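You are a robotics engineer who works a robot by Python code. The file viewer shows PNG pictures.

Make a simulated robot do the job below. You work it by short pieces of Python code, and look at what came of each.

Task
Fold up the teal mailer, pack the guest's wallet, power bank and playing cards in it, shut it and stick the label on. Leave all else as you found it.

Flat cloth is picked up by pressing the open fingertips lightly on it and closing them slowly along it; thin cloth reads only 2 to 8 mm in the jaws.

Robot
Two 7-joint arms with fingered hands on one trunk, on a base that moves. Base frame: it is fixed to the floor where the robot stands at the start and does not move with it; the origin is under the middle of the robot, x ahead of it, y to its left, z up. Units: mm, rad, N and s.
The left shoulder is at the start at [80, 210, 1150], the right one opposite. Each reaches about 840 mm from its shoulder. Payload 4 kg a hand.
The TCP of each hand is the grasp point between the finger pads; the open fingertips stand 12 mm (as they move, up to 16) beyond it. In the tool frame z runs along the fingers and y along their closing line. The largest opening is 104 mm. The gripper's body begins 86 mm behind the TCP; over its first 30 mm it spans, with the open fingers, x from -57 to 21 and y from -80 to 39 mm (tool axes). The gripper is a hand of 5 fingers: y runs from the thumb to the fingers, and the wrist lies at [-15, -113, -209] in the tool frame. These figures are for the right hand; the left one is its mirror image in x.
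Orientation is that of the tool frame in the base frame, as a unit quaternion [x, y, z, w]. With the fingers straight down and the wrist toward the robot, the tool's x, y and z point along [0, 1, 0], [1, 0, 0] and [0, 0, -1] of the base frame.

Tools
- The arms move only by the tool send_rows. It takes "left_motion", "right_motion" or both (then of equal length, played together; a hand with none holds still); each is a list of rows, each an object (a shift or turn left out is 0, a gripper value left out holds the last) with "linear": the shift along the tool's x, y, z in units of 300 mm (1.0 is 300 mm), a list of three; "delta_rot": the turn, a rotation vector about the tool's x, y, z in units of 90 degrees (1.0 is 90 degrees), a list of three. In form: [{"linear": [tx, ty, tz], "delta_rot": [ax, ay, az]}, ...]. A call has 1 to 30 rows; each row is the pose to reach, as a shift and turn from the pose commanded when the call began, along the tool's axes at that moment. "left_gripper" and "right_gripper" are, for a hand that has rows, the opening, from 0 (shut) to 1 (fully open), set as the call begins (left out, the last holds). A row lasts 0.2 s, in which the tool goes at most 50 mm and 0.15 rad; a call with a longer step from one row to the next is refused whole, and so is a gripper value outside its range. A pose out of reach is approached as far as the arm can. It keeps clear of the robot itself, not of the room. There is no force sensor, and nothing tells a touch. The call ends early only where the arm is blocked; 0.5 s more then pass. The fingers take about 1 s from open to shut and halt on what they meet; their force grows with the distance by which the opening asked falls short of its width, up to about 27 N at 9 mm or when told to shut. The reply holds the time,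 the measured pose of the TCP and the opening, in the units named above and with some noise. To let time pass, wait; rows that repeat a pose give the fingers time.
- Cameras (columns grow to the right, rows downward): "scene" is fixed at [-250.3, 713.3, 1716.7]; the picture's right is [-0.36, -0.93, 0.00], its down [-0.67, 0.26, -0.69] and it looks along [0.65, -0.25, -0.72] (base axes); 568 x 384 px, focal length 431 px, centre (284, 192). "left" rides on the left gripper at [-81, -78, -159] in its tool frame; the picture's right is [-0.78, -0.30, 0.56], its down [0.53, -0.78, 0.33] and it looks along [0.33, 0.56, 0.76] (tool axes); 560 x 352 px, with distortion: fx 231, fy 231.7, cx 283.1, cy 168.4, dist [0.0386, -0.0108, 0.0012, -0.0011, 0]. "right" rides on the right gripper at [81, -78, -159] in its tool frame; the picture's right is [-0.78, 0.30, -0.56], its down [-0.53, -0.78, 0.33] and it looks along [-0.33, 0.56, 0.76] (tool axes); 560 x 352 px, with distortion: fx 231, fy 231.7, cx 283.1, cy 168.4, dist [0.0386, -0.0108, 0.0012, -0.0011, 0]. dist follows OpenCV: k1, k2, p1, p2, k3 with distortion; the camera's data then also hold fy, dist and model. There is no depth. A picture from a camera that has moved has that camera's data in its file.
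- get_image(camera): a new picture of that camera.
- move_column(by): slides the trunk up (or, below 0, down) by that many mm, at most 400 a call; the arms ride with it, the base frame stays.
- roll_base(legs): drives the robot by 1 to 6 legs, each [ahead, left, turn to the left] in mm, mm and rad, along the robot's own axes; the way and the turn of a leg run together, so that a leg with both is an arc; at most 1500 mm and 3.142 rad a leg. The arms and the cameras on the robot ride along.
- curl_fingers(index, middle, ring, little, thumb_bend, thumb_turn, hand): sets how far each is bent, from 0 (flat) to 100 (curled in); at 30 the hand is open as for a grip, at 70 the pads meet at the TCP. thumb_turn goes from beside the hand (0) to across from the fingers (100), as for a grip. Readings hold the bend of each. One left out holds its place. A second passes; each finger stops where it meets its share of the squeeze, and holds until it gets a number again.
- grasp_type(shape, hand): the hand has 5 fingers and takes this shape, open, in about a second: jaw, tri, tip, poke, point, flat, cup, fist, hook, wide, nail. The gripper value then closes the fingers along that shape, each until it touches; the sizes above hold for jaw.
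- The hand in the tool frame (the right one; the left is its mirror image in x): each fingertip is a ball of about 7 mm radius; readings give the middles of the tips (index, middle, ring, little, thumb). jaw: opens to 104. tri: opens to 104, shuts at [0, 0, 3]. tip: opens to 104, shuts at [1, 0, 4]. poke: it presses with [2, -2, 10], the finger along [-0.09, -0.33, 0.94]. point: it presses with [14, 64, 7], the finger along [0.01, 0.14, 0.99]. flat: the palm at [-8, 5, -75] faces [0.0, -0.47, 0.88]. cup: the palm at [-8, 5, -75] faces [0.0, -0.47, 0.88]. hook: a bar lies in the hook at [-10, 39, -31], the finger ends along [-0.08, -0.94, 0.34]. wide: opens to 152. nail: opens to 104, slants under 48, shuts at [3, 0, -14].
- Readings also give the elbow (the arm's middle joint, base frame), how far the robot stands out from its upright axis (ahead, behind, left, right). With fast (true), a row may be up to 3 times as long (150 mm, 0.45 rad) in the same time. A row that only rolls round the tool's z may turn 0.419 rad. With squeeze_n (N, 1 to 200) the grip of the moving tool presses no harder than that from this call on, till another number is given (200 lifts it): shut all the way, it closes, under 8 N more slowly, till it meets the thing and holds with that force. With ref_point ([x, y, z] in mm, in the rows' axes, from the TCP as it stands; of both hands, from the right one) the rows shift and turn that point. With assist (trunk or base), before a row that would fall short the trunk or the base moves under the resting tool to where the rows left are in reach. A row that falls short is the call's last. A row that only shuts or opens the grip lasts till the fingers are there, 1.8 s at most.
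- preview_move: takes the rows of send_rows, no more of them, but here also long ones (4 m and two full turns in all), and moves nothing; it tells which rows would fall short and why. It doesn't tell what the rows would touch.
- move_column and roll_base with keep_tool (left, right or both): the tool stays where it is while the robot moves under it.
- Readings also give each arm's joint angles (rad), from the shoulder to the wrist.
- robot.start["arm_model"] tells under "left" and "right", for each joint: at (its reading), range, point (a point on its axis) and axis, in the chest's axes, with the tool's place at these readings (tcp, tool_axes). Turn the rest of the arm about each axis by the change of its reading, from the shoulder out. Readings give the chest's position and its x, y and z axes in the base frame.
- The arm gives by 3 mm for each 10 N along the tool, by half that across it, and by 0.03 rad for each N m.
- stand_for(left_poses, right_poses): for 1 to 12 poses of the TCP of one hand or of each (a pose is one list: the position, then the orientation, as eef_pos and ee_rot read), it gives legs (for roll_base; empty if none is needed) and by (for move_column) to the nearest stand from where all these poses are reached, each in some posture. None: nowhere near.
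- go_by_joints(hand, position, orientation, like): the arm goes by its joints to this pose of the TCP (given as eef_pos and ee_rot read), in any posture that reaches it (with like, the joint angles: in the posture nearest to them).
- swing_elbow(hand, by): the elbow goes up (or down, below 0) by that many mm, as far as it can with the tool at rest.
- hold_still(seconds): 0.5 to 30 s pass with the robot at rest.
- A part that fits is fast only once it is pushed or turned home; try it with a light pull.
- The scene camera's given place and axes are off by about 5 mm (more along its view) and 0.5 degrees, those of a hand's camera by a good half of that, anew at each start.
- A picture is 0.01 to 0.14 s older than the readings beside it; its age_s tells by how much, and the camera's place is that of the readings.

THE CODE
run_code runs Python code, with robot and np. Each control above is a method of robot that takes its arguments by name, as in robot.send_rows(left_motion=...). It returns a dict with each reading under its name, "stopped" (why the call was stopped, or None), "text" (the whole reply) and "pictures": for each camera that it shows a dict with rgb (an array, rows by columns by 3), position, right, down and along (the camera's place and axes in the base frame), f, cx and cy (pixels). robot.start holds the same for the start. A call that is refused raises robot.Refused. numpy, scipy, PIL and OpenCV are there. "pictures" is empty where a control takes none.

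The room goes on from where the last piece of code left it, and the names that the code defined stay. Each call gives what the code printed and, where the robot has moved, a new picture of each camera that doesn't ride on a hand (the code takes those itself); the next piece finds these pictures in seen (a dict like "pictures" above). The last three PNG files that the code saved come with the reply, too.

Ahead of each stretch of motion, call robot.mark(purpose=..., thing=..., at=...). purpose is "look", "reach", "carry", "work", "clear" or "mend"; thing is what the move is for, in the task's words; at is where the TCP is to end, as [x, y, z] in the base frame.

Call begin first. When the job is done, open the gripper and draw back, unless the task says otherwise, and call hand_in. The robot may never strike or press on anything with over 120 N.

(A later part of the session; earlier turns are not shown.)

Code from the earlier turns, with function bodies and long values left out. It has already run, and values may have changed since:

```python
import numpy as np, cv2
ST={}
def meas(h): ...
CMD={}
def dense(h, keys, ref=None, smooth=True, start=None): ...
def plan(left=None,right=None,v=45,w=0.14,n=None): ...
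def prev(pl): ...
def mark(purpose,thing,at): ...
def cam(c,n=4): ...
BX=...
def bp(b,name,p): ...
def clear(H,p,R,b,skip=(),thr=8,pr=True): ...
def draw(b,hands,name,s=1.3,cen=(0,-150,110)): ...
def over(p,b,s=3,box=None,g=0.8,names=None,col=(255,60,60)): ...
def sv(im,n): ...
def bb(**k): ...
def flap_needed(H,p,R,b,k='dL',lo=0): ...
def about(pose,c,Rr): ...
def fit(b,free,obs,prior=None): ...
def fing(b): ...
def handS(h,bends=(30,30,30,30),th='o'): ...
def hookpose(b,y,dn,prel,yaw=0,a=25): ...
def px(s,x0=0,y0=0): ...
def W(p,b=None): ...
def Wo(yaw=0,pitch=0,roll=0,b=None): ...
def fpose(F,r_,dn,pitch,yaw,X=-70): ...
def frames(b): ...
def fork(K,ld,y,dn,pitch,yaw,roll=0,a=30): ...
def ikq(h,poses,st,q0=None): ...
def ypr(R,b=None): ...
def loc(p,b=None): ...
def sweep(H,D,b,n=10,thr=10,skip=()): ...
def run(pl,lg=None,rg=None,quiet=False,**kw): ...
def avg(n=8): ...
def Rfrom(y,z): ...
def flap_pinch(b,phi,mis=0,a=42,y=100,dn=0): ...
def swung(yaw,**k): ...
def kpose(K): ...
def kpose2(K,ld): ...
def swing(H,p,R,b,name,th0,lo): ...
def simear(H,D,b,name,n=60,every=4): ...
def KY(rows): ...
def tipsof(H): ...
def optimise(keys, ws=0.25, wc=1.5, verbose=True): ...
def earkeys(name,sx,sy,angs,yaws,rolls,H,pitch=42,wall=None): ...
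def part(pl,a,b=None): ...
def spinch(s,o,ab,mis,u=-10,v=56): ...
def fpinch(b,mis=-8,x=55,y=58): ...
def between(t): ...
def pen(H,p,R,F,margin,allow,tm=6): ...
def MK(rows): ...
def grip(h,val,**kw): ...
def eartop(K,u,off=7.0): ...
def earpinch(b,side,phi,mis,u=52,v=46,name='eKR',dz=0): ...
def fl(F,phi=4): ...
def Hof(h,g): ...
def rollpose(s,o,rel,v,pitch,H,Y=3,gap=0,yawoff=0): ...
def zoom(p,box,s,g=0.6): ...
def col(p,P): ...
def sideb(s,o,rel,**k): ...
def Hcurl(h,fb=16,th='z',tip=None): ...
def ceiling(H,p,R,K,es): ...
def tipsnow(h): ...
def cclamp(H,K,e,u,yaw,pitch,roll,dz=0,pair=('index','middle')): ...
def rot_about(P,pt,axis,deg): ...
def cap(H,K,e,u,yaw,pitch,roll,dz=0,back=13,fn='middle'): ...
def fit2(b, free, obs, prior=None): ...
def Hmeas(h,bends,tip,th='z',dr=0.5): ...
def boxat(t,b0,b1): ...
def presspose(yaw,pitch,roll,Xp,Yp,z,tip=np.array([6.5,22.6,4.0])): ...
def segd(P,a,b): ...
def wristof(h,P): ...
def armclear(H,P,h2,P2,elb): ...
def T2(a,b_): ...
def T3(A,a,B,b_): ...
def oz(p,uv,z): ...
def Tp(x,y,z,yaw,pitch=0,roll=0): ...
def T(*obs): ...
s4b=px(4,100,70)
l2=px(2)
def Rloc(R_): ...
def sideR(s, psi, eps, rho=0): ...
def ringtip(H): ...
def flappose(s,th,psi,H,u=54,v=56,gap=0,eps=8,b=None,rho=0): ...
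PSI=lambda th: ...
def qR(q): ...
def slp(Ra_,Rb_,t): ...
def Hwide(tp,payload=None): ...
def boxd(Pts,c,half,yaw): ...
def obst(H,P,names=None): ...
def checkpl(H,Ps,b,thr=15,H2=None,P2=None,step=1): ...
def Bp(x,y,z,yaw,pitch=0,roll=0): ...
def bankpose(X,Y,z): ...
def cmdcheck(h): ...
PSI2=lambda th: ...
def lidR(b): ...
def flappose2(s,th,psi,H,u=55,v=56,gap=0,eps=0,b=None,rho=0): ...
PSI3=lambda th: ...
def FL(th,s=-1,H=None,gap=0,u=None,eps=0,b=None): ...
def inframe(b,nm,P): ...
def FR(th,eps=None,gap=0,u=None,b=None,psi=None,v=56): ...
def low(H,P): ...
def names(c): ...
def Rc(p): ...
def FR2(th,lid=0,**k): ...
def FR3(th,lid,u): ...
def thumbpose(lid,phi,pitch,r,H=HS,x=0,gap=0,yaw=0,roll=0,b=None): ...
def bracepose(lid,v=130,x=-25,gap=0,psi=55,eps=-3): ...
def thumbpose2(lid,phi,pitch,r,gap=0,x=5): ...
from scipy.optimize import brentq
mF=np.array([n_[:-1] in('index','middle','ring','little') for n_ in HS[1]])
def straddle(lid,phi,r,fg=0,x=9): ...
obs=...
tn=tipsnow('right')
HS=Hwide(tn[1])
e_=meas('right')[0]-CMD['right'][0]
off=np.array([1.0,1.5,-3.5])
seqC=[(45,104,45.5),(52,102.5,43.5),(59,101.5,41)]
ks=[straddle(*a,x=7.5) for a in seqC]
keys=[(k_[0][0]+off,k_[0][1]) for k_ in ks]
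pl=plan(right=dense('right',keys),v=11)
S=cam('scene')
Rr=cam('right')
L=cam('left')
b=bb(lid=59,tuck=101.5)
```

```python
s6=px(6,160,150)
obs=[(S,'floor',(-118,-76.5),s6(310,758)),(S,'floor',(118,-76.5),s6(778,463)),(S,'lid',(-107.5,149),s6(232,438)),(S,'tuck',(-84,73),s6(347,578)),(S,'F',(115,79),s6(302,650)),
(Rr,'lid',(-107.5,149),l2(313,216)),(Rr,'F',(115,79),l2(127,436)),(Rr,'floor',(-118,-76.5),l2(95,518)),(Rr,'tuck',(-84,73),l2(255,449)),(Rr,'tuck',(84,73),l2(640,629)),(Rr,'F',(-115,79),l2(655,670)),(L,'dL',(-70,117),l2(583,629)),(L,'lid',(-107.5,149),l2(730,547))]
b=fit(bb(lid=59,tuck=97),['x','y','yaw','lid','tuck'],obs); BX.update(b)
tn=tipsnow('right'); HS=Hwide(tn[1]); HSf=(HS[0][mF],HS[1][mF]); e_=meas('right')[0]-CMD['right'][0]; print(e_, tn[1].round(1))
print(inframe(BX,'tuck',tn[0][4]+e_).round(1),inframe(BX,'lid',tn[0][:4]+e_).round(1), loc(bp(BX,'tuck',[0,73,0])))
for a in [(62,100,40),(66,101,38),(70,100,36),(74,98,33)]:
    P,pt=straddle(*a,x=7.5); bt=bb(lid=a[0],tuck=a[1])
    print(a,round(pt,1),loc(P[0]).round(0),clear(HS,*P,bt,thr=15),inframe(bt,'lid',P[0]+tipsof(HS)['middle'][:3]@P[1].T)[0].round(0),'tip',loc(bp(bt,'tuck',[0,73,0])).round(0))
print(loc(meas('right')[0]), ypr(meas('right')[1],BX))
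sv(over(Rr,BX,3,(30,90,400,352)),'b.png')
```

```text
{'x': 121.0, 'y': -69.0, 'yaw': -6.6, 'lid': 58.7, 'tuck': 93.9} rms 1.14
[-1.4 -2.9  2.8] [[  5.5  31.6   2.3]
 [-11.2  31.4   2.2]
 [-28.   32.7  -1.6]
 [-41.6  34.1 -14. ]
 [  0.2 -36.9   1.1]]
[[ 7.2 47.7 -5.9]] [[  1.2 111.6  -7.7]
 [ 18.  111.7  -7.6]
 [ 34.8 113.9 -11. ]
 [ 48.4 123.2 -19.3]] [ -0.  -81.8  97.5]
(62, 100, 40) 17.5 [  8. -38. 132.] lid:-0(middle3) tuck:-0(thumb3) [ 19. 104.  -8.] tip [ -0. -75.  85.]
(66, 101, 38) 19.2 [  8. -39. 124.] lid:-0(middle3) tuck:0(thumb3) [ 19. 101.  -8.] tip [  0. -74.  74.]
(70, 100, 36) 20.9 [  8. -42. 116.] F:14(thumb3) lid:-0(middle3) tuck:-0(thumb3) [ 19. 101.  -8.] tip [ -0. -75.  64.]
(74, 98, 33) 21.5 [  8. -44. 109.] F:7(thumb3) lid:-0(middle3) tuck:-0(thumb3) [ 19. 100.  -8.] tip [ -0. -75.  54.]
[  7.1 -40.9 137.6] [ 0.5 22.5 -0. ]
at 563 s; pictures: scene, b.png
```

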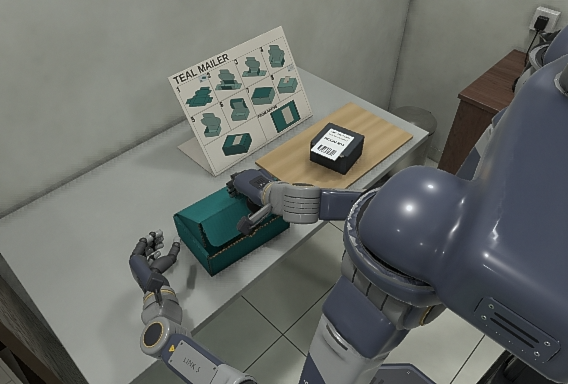

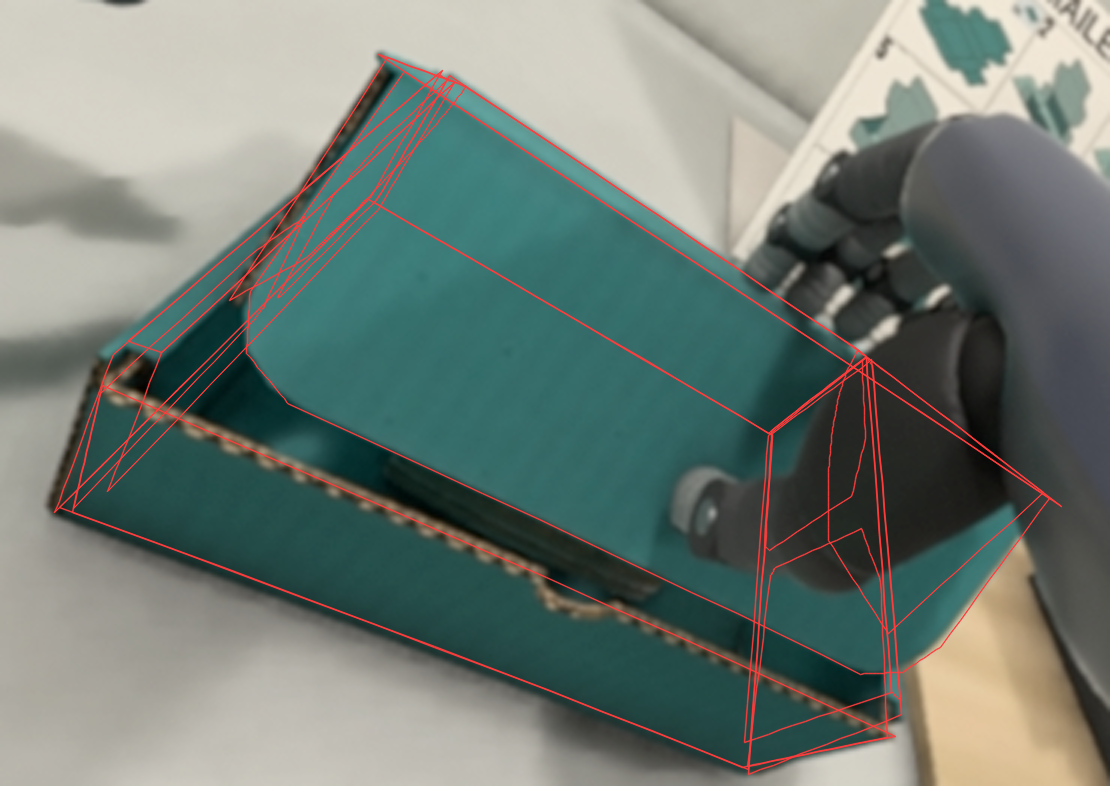

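```python
tt=tn[1][4]; tm=tn[1][1]
def strad2(lid,phi,r):
    bt=bb(lid=lid,tuck=phi); c=bp(bt,'tuck',[7.2,r,-5.9])
    def P(pt): Rm=Wo(0,pt,0); return (c-Rm@tt,Rm)
    g=lambda pt: -inframe(bt,'lid',P(pt)[0]+P(pt)[1]@tm)[0,2]-7.6
    pt=brentq(g,-10,55); return P(pt),pt
seqC=[(58.7,93.9,47.7),(60,99,47),(63,101,46),(67,101,45),(70,100.5,44)]
ks=[strad2(*a) for a in seqC]
for a,(P,pt) in zip(seqC,ks):
    bt=bb(lid=a[0],tuck=a[1]); print(a,round(pt,1),loc(P[0]).round(1),clear(HS,*P,bt,thr=15),'tip',loc(bp(bt,'tuck',[0,73,0])).round(0))
off=np.array([1.4,2.0,-2.8])
keys=[(k_[0][0]+off,k_[0][1]) for k_ in ks[1:]]
pl=plan(right=dense('right',keys),v=6); print(len(pl['right'])); prev(pl)
mark('work','lid of the mailer',keys[-1][0])
r=run(pl)
S=cam('scene'); Rr=cam('right'); L=cam('left')
b=bb(lid=70,tuck=100)
sv(over(S,b,6,(160,150,310,290)),'a.png'); sv(zoom(Rr,(30,90,400,352),3),'b.png'); sv(over(Rr,b,3,(30,90,400,352)),'c.png')
```

```text
(58.7, 93.9, 47.7) 22.4 [  7.4 -41.  137.7] lid:-1(middle3) tuck:-3(thumb3) tip [ -0. -82.  98.]
(60, 99, 47) 22.8 [  7.4 -38.1 132.8] lid:-1(middle3) tuck:-3(thumb3) tip [ -0. -76.  91.]
(63, 101, 46) 24.3 [  7.4 -38.4 126. ] lid:-1(middle3) tuck:-3(thumb3) tip [ -0. -74.  82.]
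(67, 101, 45) 27.0 [  7.4 -40.7 117.9] F:14(thumb3) lid:-1(middle3) tuck:-3(thumb3) tip [ -0. -74.  72.]
(70, 100.5, 44) 28.7 [  7.4 -42.2 112. ] F:8(thumb3) lid:-1(middle3) tuck:-3(thumb3) tip [ -0. -74.  64.]
6
preview 6 rows: every row is in reach
right fingertips at the last pose, as now bent (base frame): [[436.0, 575.0, 964.0], [441.0, 559.0, 964.0], [445.0, 543.0, 968.0], [445.0, 528.0, 980.0], [380.0, 551.0, 932.0]]
right at [ 122.6 -114.   123.7] err [-2.2 -4.2 14.5] rot err deg [0.4 0.3 0.1] w 53.3 elb [ 361.1 -484.7  202.6] q [-0.67, 0.36, -0.29, 1.31, -0.97, -1.15, 1.28]
at 564 s; pictures: scene, a.png, b.png, c.png
```

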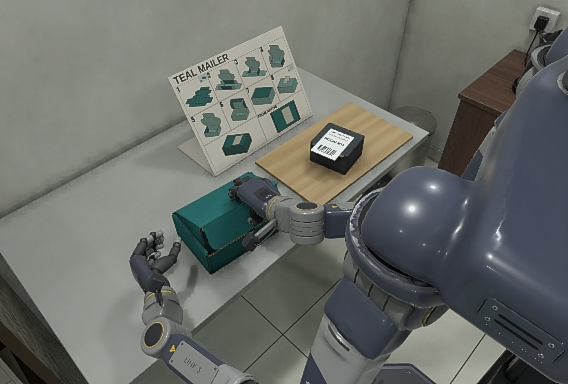

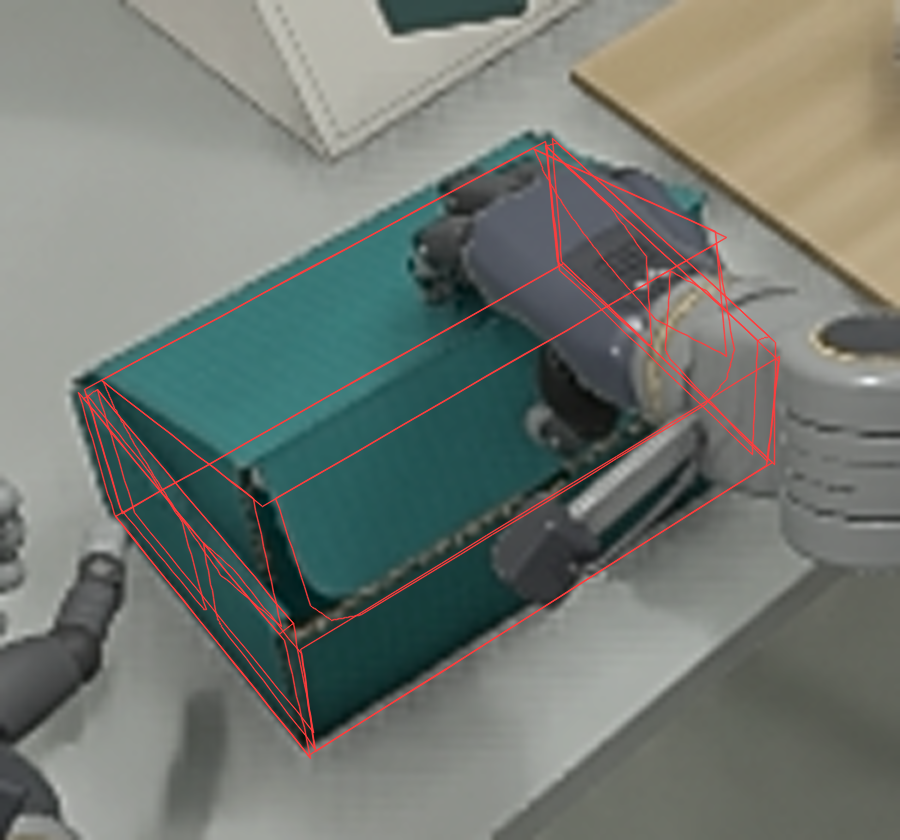

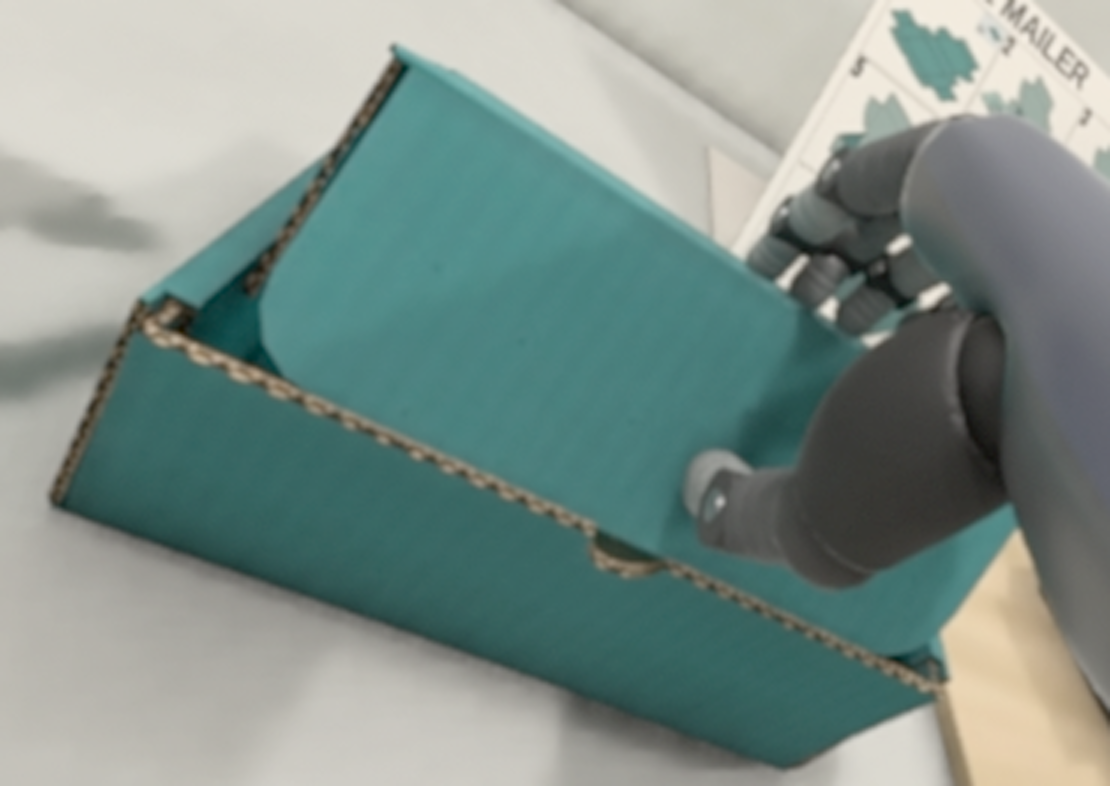

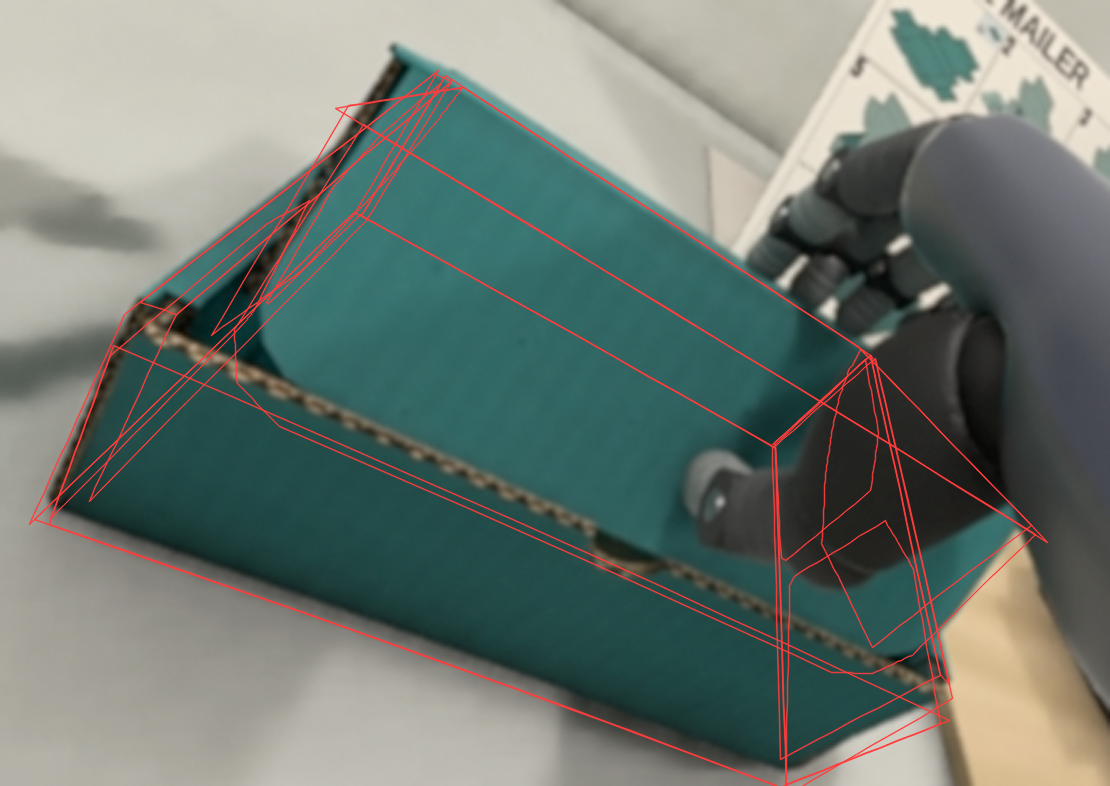

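```python
Rr=cam('right',8); L=cam('left',6)
obs=[(S,'floor',(-118,-76.5),s6(304,750)),(S,'lid',(-107.5,149),s6(238,468)),(S,'F',(115,79),s6(294,637)),(S,'lid',(107.5,149),s6(703,193)),(S,'oL',(76.5,79.5),s6(73,383))]
r3=px(3,30,90)
obs+=[(Rr,'lid',(-107.5,149),r3(392,45)),(Rr,'F',(115,79),r3(143,322)),(Rr,'floor',(-118,-76.5),r3(53,500)),(Rr,'floor',(118,-76.5),r3(783,768)),(Rr,'F',(-115,79),r3(944,688)),(Rr,'dL',(-70,117),r3(250,290)),(Rr,'tuck',(84,73),r3(882,657)),(Rr,'tuck',(-102,55),r3(260,295))]
b=fit(bb(lid=64,tuck=95,y=-63),['x','y','yaw','lid','tuck','F'],obs)
print(loc(bp(b,'tuck',[0,73,0])), inframe(b,'floor',bp(b,'tuck',[0,73,0])), inframe(b,'floor',bp(b,'F',[0,79,0])))
sv(zoom(Rr,(200,240,280,300),13),'a.png'); sv(zoom(Rr,(60,160,150,240),12),'b.png'); sv(zoom(L,(230,230,420,352),6),'c.png')
```

```text
{'x': 121.7, 'y': -62.8, 'yaw': -6.1, 'lid': 64.5, 'tuck': 90.8, 'F': 85.4} rms 1.1
[  0.7 -80.   82.8] [[  0.  -86.3  81.3]] [[ -0.  -82.9  78.7]]
at 564 s; pictures: a.png, b.png, c.png
```

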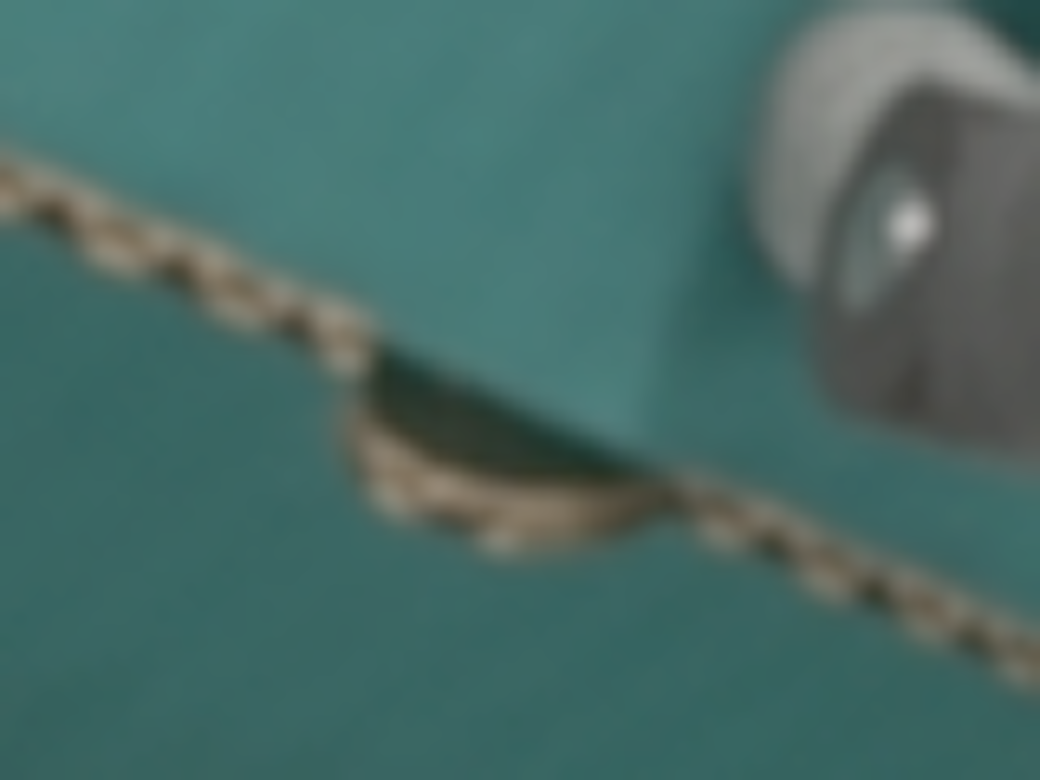

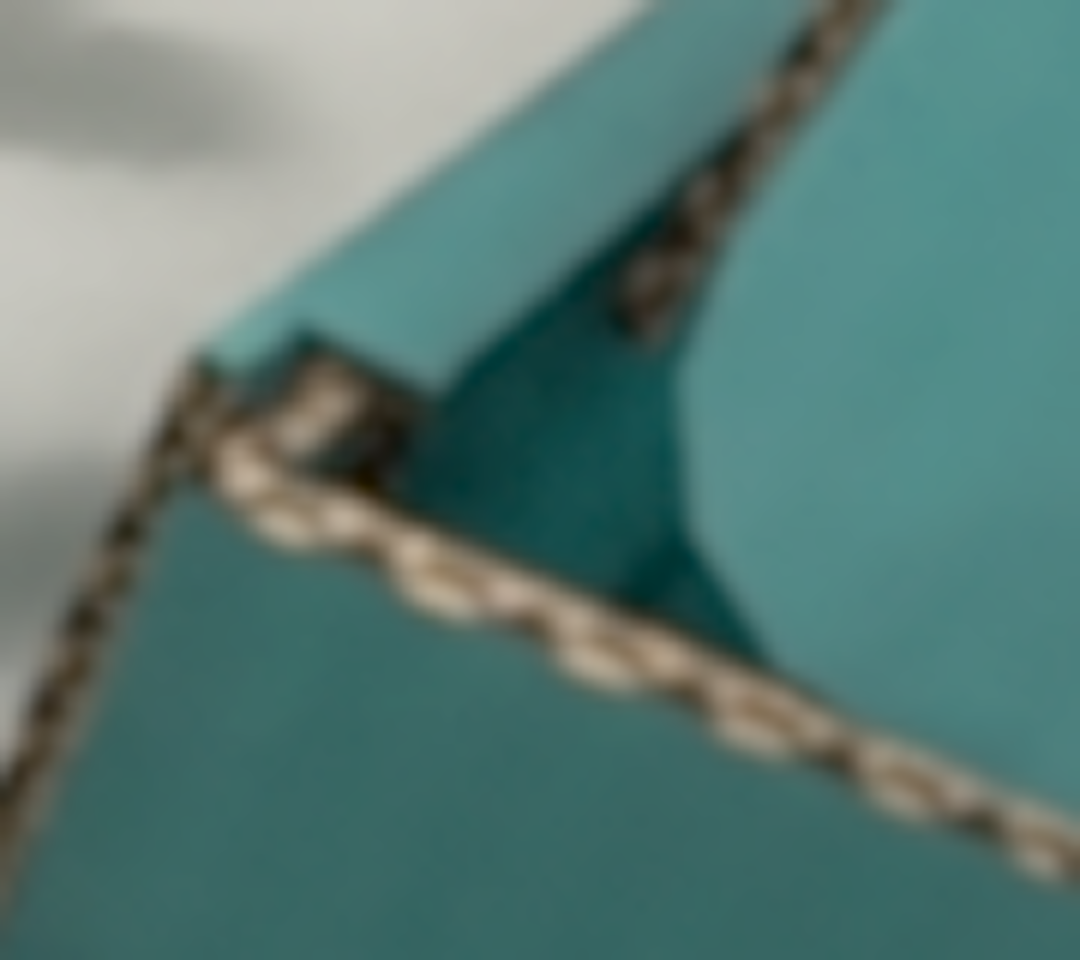

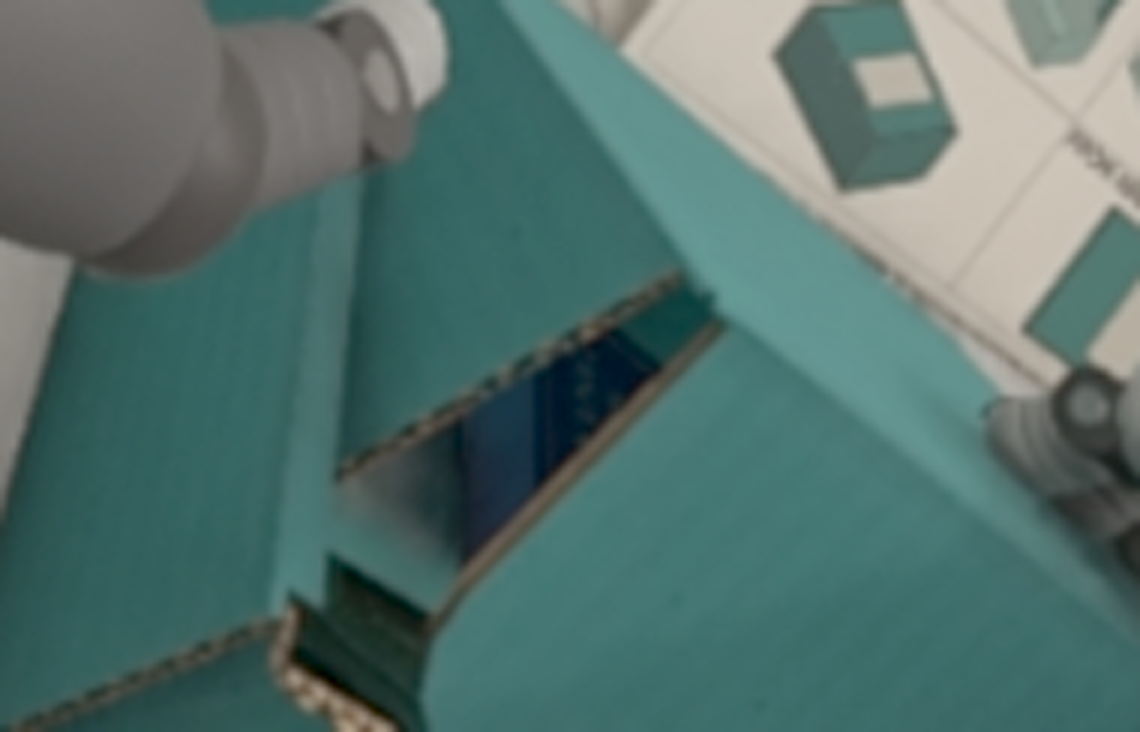

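```python
BX.update(b); BX['F']=85
p0,R0_=CMD['right']
P1=(p0+[0,-1.5,11.5],R0_)
mark('mend','tuck flap of the mailer',P1[0])
r=run(plan(right=dense('right',[P1]),v=7))
P2=(P1[0]+R0_[:,1]*4.5+[0,0,1.0],R0_)
r=run({'right':[P2,P2]},rg=0.265)
S=cam('scene'); Rr=cam('right'); L=cam('left')
b=bb(lid=63,tuck=101)
sv(over(S,b,6,(160,150,310,290)),'a.png'); sv(zoom(Rr,(30,90,400,352),3),'b.png'); sv(over(Rr,b,3,(30,90,400,352)),'c.png')
```

```text
right at [ 123.8 -111.6  126.7] err [-1.  -0.2  6. ] rot err deg [ 0.1 -0.3 -0. ] w 48.8 elb [ 359.  -487.9  205.4] q [-0.67, 0.36, -0.29, 1.33, -0.96, -1.16, 1.25]
right at [ 125.3 -110.7  126.6] err [-0.  -3.3  2.7] rot err deg [ 0.  -0.1  0.3] w 46.6 elb [ 361.1 -484.6  203.7] q [-0.66, 0.36, -0.29, 1.32, -0.95, -1.16, 1.24]
at 566 s; pictures: scene, a.png, b.png, c.png
```

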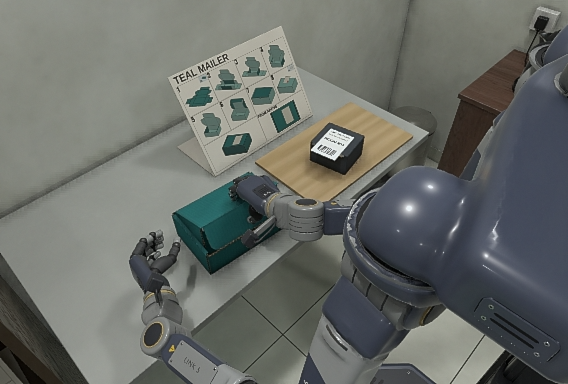

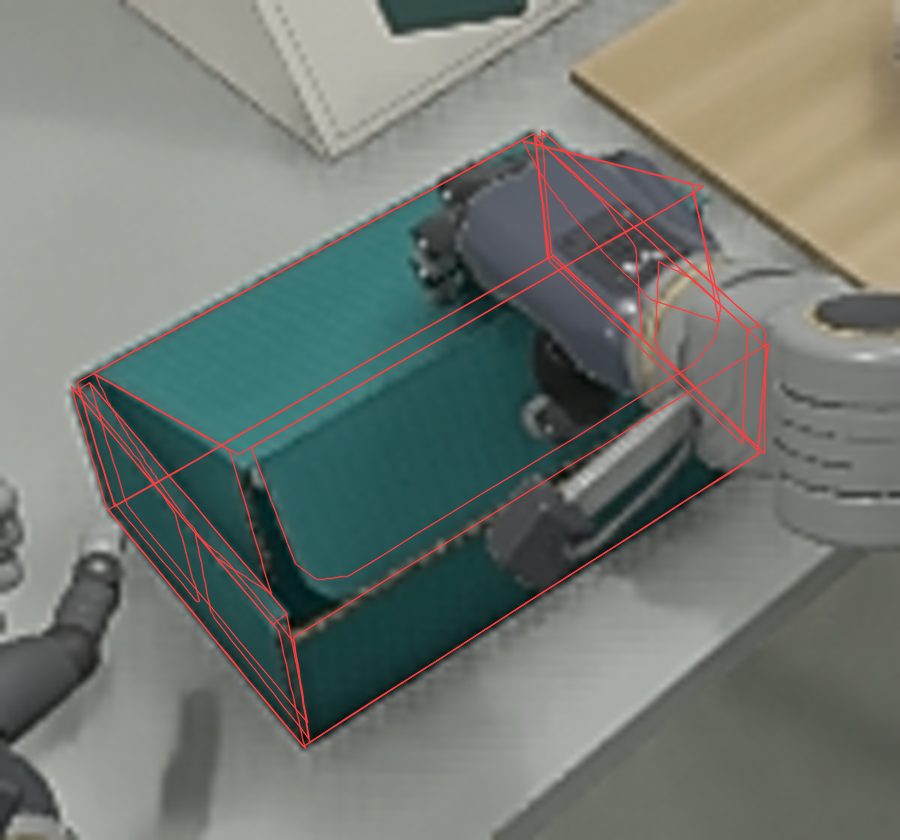

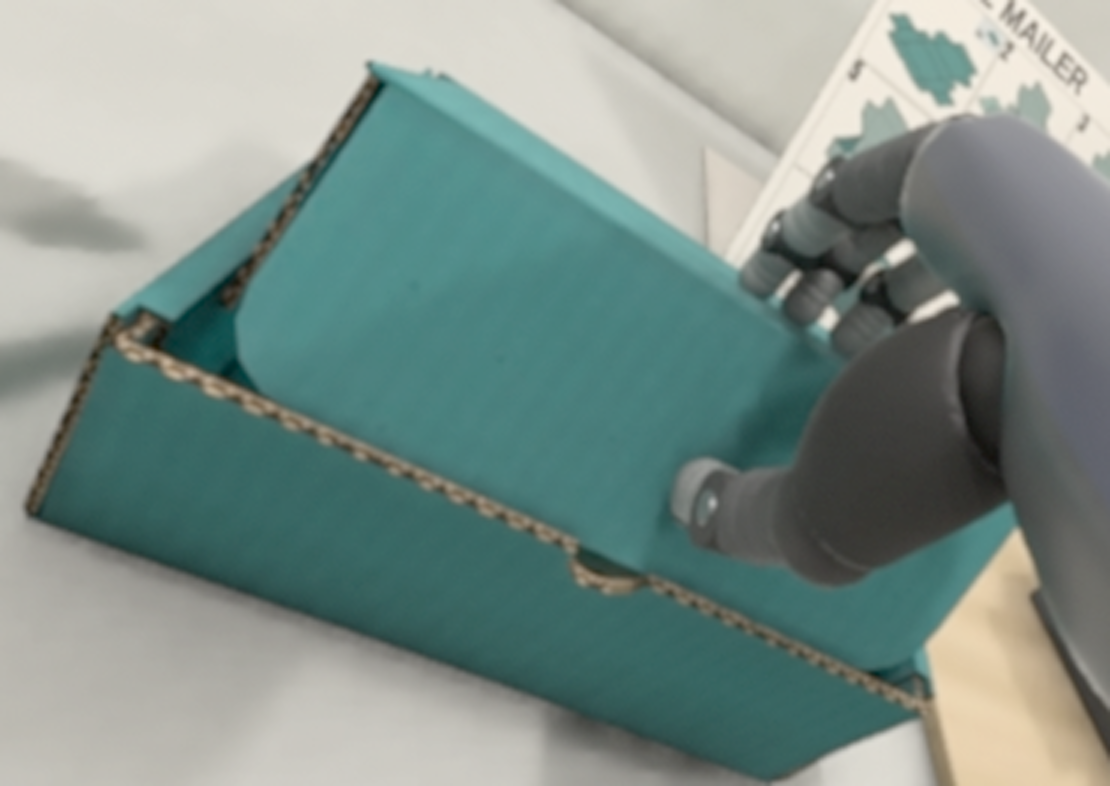

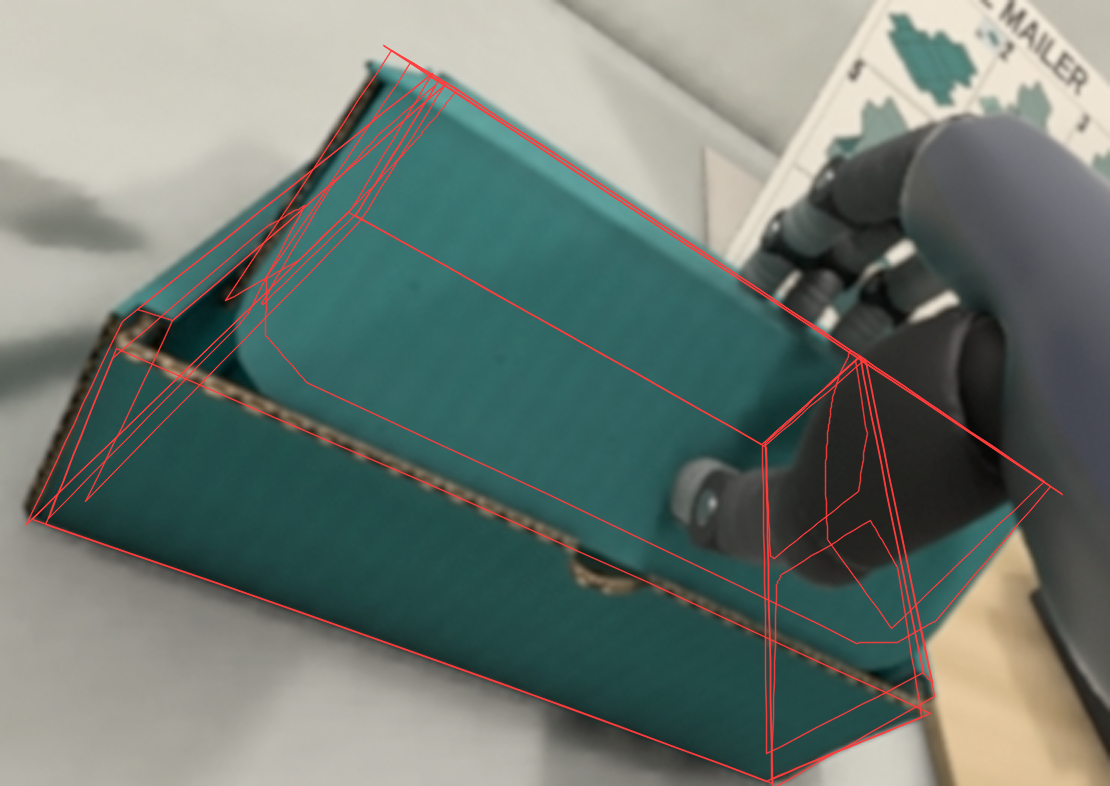

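```python
Rr=cam('right',8); L=cam('left',6)
tn=tipsnow('right'); print(tn[1].round(1),ST['right_bend'],ST['right_width'])
obs=[(S,'floor',(-118,-76.5),s6(304,748)),(S,'lid',(-107.5,149),s6(238,470)),(S,'F',(115,79),s6(294,637)),(S,'lid',(107.5,149),s6(705,197)),(S,'oL',(76.5,79.5),s6(73,385))]
obs+=[(Rr,'lid',(-107.5,149),r3(368,62)),(Rr,'F',(115,79),r3(117,340)),(Rr,'floor',(-118,-76.5),r3(28,510)),(Rr,'floor',(118,-76.5),r3(770,780)),(Rr,'F',(-115,79),r3(928,708)),(Rr,'dL',(-70,117),r3(226,303)),(Rr,'tuck',(-102,55),r3(238,320))]
b=fit(bb(lid=65,tuck=95),['x','y','yaw','lid','tuck','F'],obs)
print(inframe(b,'floor',bp(b,'tuck',[0,73,0])), inframe(b,'floor',bp(b,'F',[0,79,0])))
e_=meas('right')[0]-CMD['right'][0]
print(inframe(b,'tuck',tn[0][4]+e_).round(1),inframe(b,'lid',tn[0][:4]+e_).round(1))
sv(zoom(Rr,(200,240,280,300),13),'a.png'); sv(zoom(Rr,(290,270,360,340),12),'b.png'); sv(zoom(L,(230,230,420,352),6),'c.png')
```

```text
[[  5.5  28.8   2.3]
 [-11.6  30.1   1.9]
 [-27.8  26.5  -2.4]
 [-41.8  26.5 -13.8]
 [ -0.1 -33.6   1.2]] [53.0, 53.0, 55.0, 57.0, 51.0, 100.0] 46.6
{'x': 121.3, 'y': -61.5, 'yaw': -6.3, 'lid': 65.0, 'tuck': 91.4, 'F': 85.0} rms 1.25
[[  0.  -85.6  79.5]] [[ -0.  -83.4  78.7]]
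[[ 9.3 43.8 -4.6]] [[  4.  116.1  -6.7]
 [ 21.1 115.8  -8. ]
 [ 37.3 121.4  -7.4]
 [ 51.3 130.8 -13.9]]
at 566 s; pictures: scene, a.png, b.png, c.png
```

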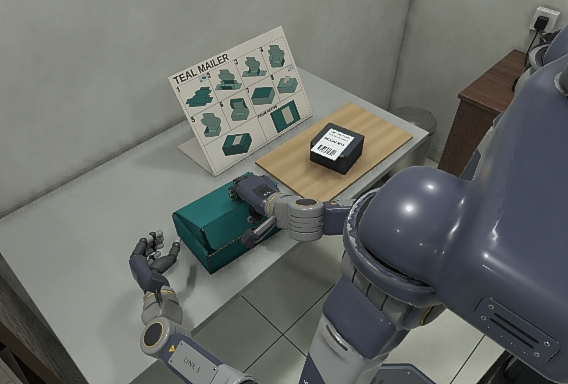

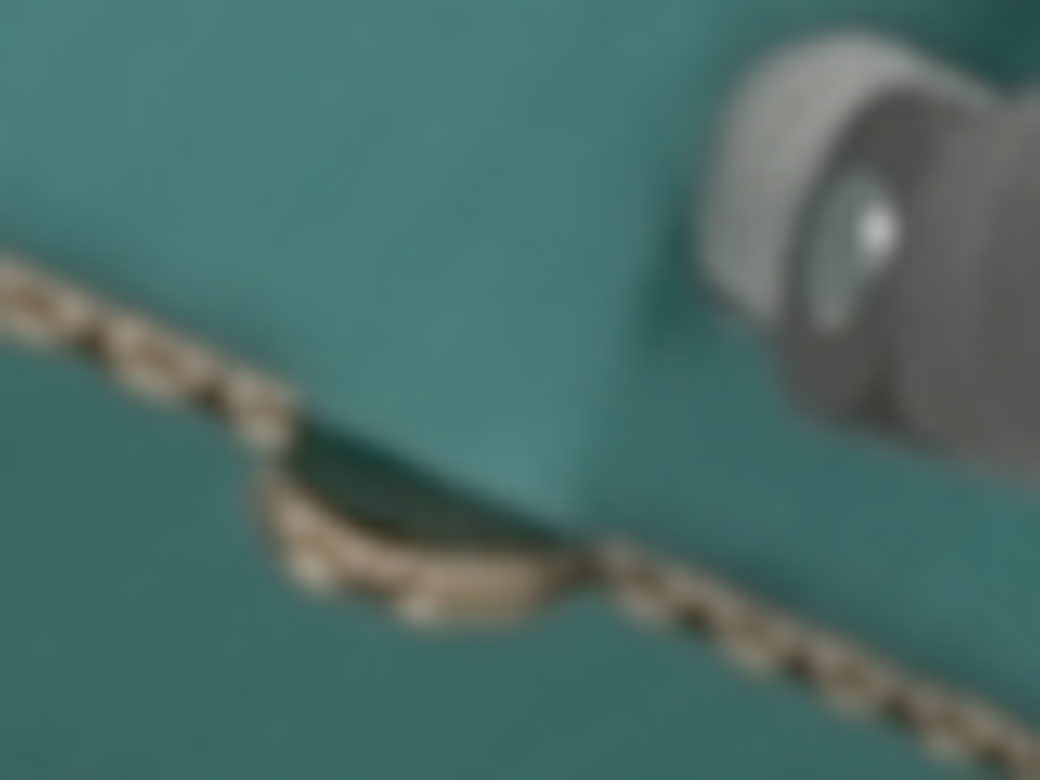

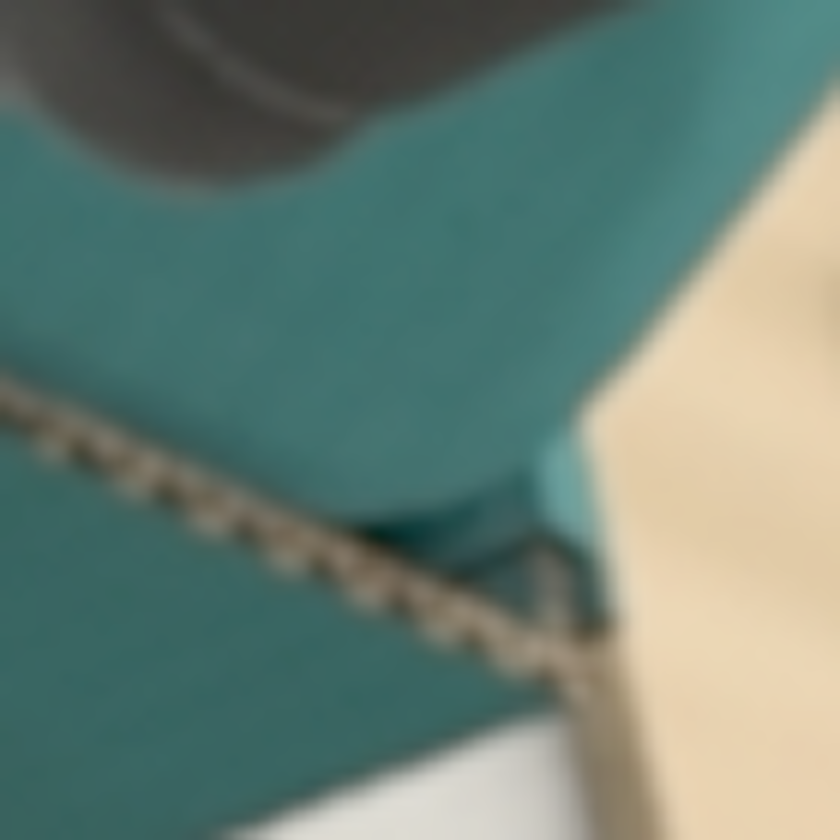

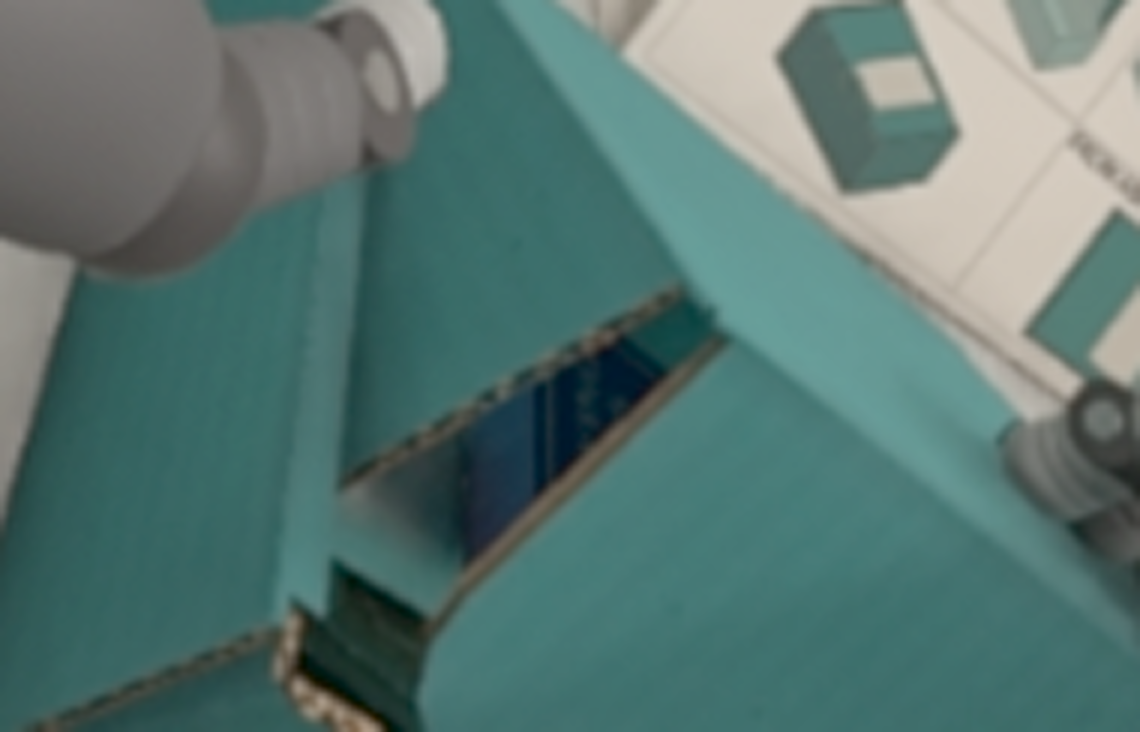

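```python
BX.update(b)
def lidrot(P,dl,b=None):
    b=b or BX; M=frames(dict(b,lid=b['lid']+dl))['lid']@np.linalg.inv(frames(b)['lid'])
    return (M[:3,:3]@P[0]+M[:3,3],M[:3,:3]@P[1])
keys=[lidrot(CMD['right'],d) for d in (2,4)]
print([loc(k_[0]).round(1) for k_ in keys],ypr(keys[-1][1],BX))
mark('work','lid of the mailer',keys[-1][0])
r=run({'right':keys})
Rr=cam('right'); sv(zoom(Rr,(30,90,400,352),3),'b.png')
```

```text
[array([  9. , -46.7, 119.5]), array([  9. , -47.9, 115.1])] [-0.3 32.7  0. ]
right at [ 125.  -112.3  118.5] err [ 0.  -2.1  3.4] rot err deg [ 0.2 -0.2  0.2] w 44.6 elb [ 364.5 -492.3  205.6] q [-0.67, 0.33, -0.31, 1.29, -1.07, -1.13, 1.36]
at 567 s; pictures: scene, b.png
```

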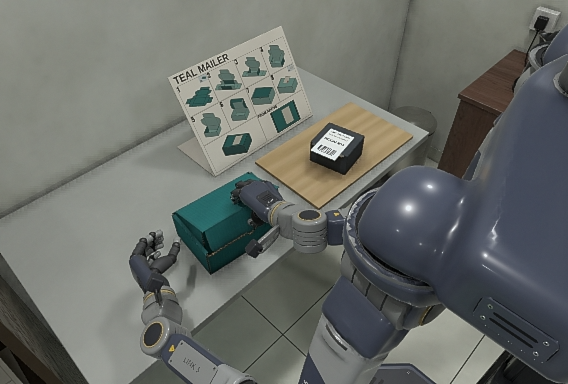

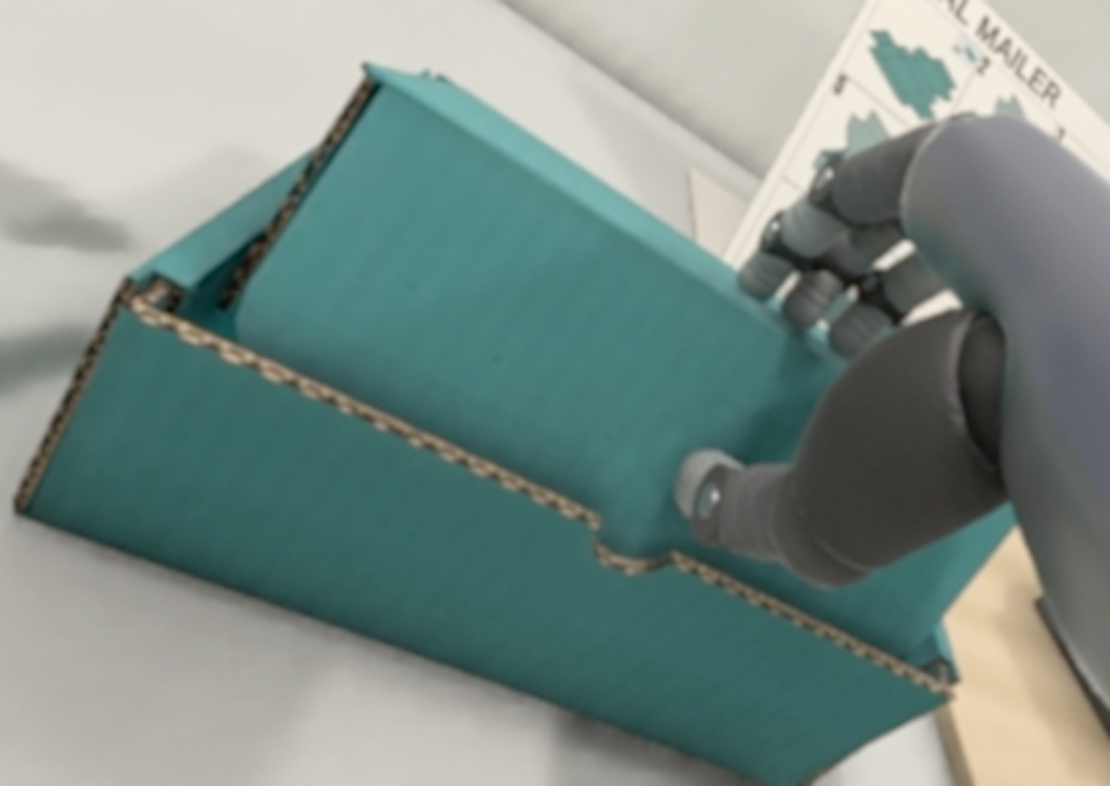

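```python
BX['lid']=69.0; BX['tuck']=97
tn=tipsnow('right'); e_=meas('right')[0]-CMD['right'][0]; tm=tn[1][1]; HS=Hwide(tn[1]); c0=inframe(BX,'lid',tn[0][1]+e_)[0]; print(c0,tn[1].round(1))
def lidpress(lid,pitch):
    v=c0[1]-7.5*np.radians((32.7-pitch)+(lid-69)); bt=bb(lid=lid,tuck=np.interp(lid,[69,91],[95,86])); Rm=Wo(-0.3,pitch,0)
    return (bp(bt,'lid',[c0[0],v,-8.0])-Rm@tm,Rm),bt
seqC=[(71,26),(74,18),(78,10),(83,2),(88,-4),(92.5,-7)]
keys=[]
for a in seqC:
    P,bt=lidpress(*a); print(a,loc(P[0]).round(1),clear(HS,*P,bt,thr=15)); keys.append((P[0]-e_*[1,.7,1],P[1]))
pl=plan(right=dense('right',keys),v=10,w=0.09); print(len(pl['right'])); prev(pl)
```

```text
[ 20.4 115.8  -7.7] [[  6.   27.5   1.6]
 [-11.   28.3   2.1]
 [-26.9  27.5  -2.1]
 [-41.9  24.8 -14.5]
 [  0.8 -31.2   0.7]]
(71, 26) [  9.3 -52.  117.7] F:15(thumb3) lid:-1(index3) tuck:1(thumb3)
(74, 18) [  9.3 -54.2 115.5] lid:-1(index3) tuck:6(thumb3)
(78, 10) [  9.3 -56.1 111.6] lid:-1(middle3) tuck:9(thumb3)
(83, 2) [  9.3 -57.1 105.9] lid:-1(middle3) tuck:11(thumb3)
(88, -4) [  9.3 -57.1  99.3] F:12(thumb3) lid:-0(middle3) tuck:12(thumb3)
(92.5, -7) [  9.3 -56.7  92.3] F:7(thumb3) lid:-0(middle3)
9
preview 9 rows: every row is in reach
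right fingertips at the last pose, as now bent (base frame): [[426.0, 572.0, 924.0], [432.0, 556.0, 924.0], [436.0, 541.0, 929.0], [440.0, 526.0, 941.0], [372.0, 550.0, 932.0]]
at 567 s; pictures: scene
```

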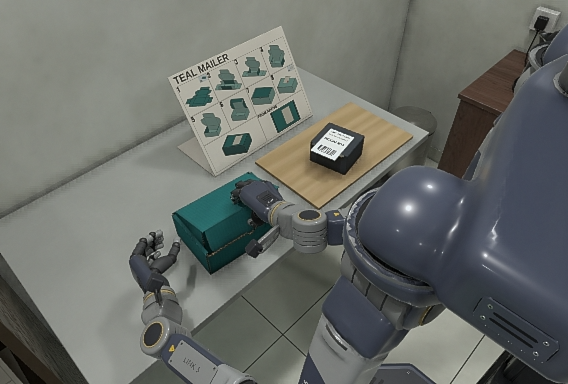

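```python
mark('work','lid of the mailer',keys[-1][0])
r=run(pl)
S=cam('scene'); Rr=cam('right'); L=cam('left')
b=bb(lid=92,tuck=86)
sv(over(S,b,6,(160,150,310,290)),'a.png'); sv(zoom(Rr,(30,90,400,352),3),'b.png'); sv(over(L,b,2),'c.png')
```

```text
right at [ 122.9 -118.2   92.4] err [-1.4 -0.9  3.5] rot err deg [ 0.2 -0.  -0.1] w 39.4 elb [ 324.6 -427.1  236.4] q [-0.62, 0.61, -0.1, 1.16, -0.33, -1.41, 0.82]
at 569 s; pictures: scene, a.png, b.png, c.png
```

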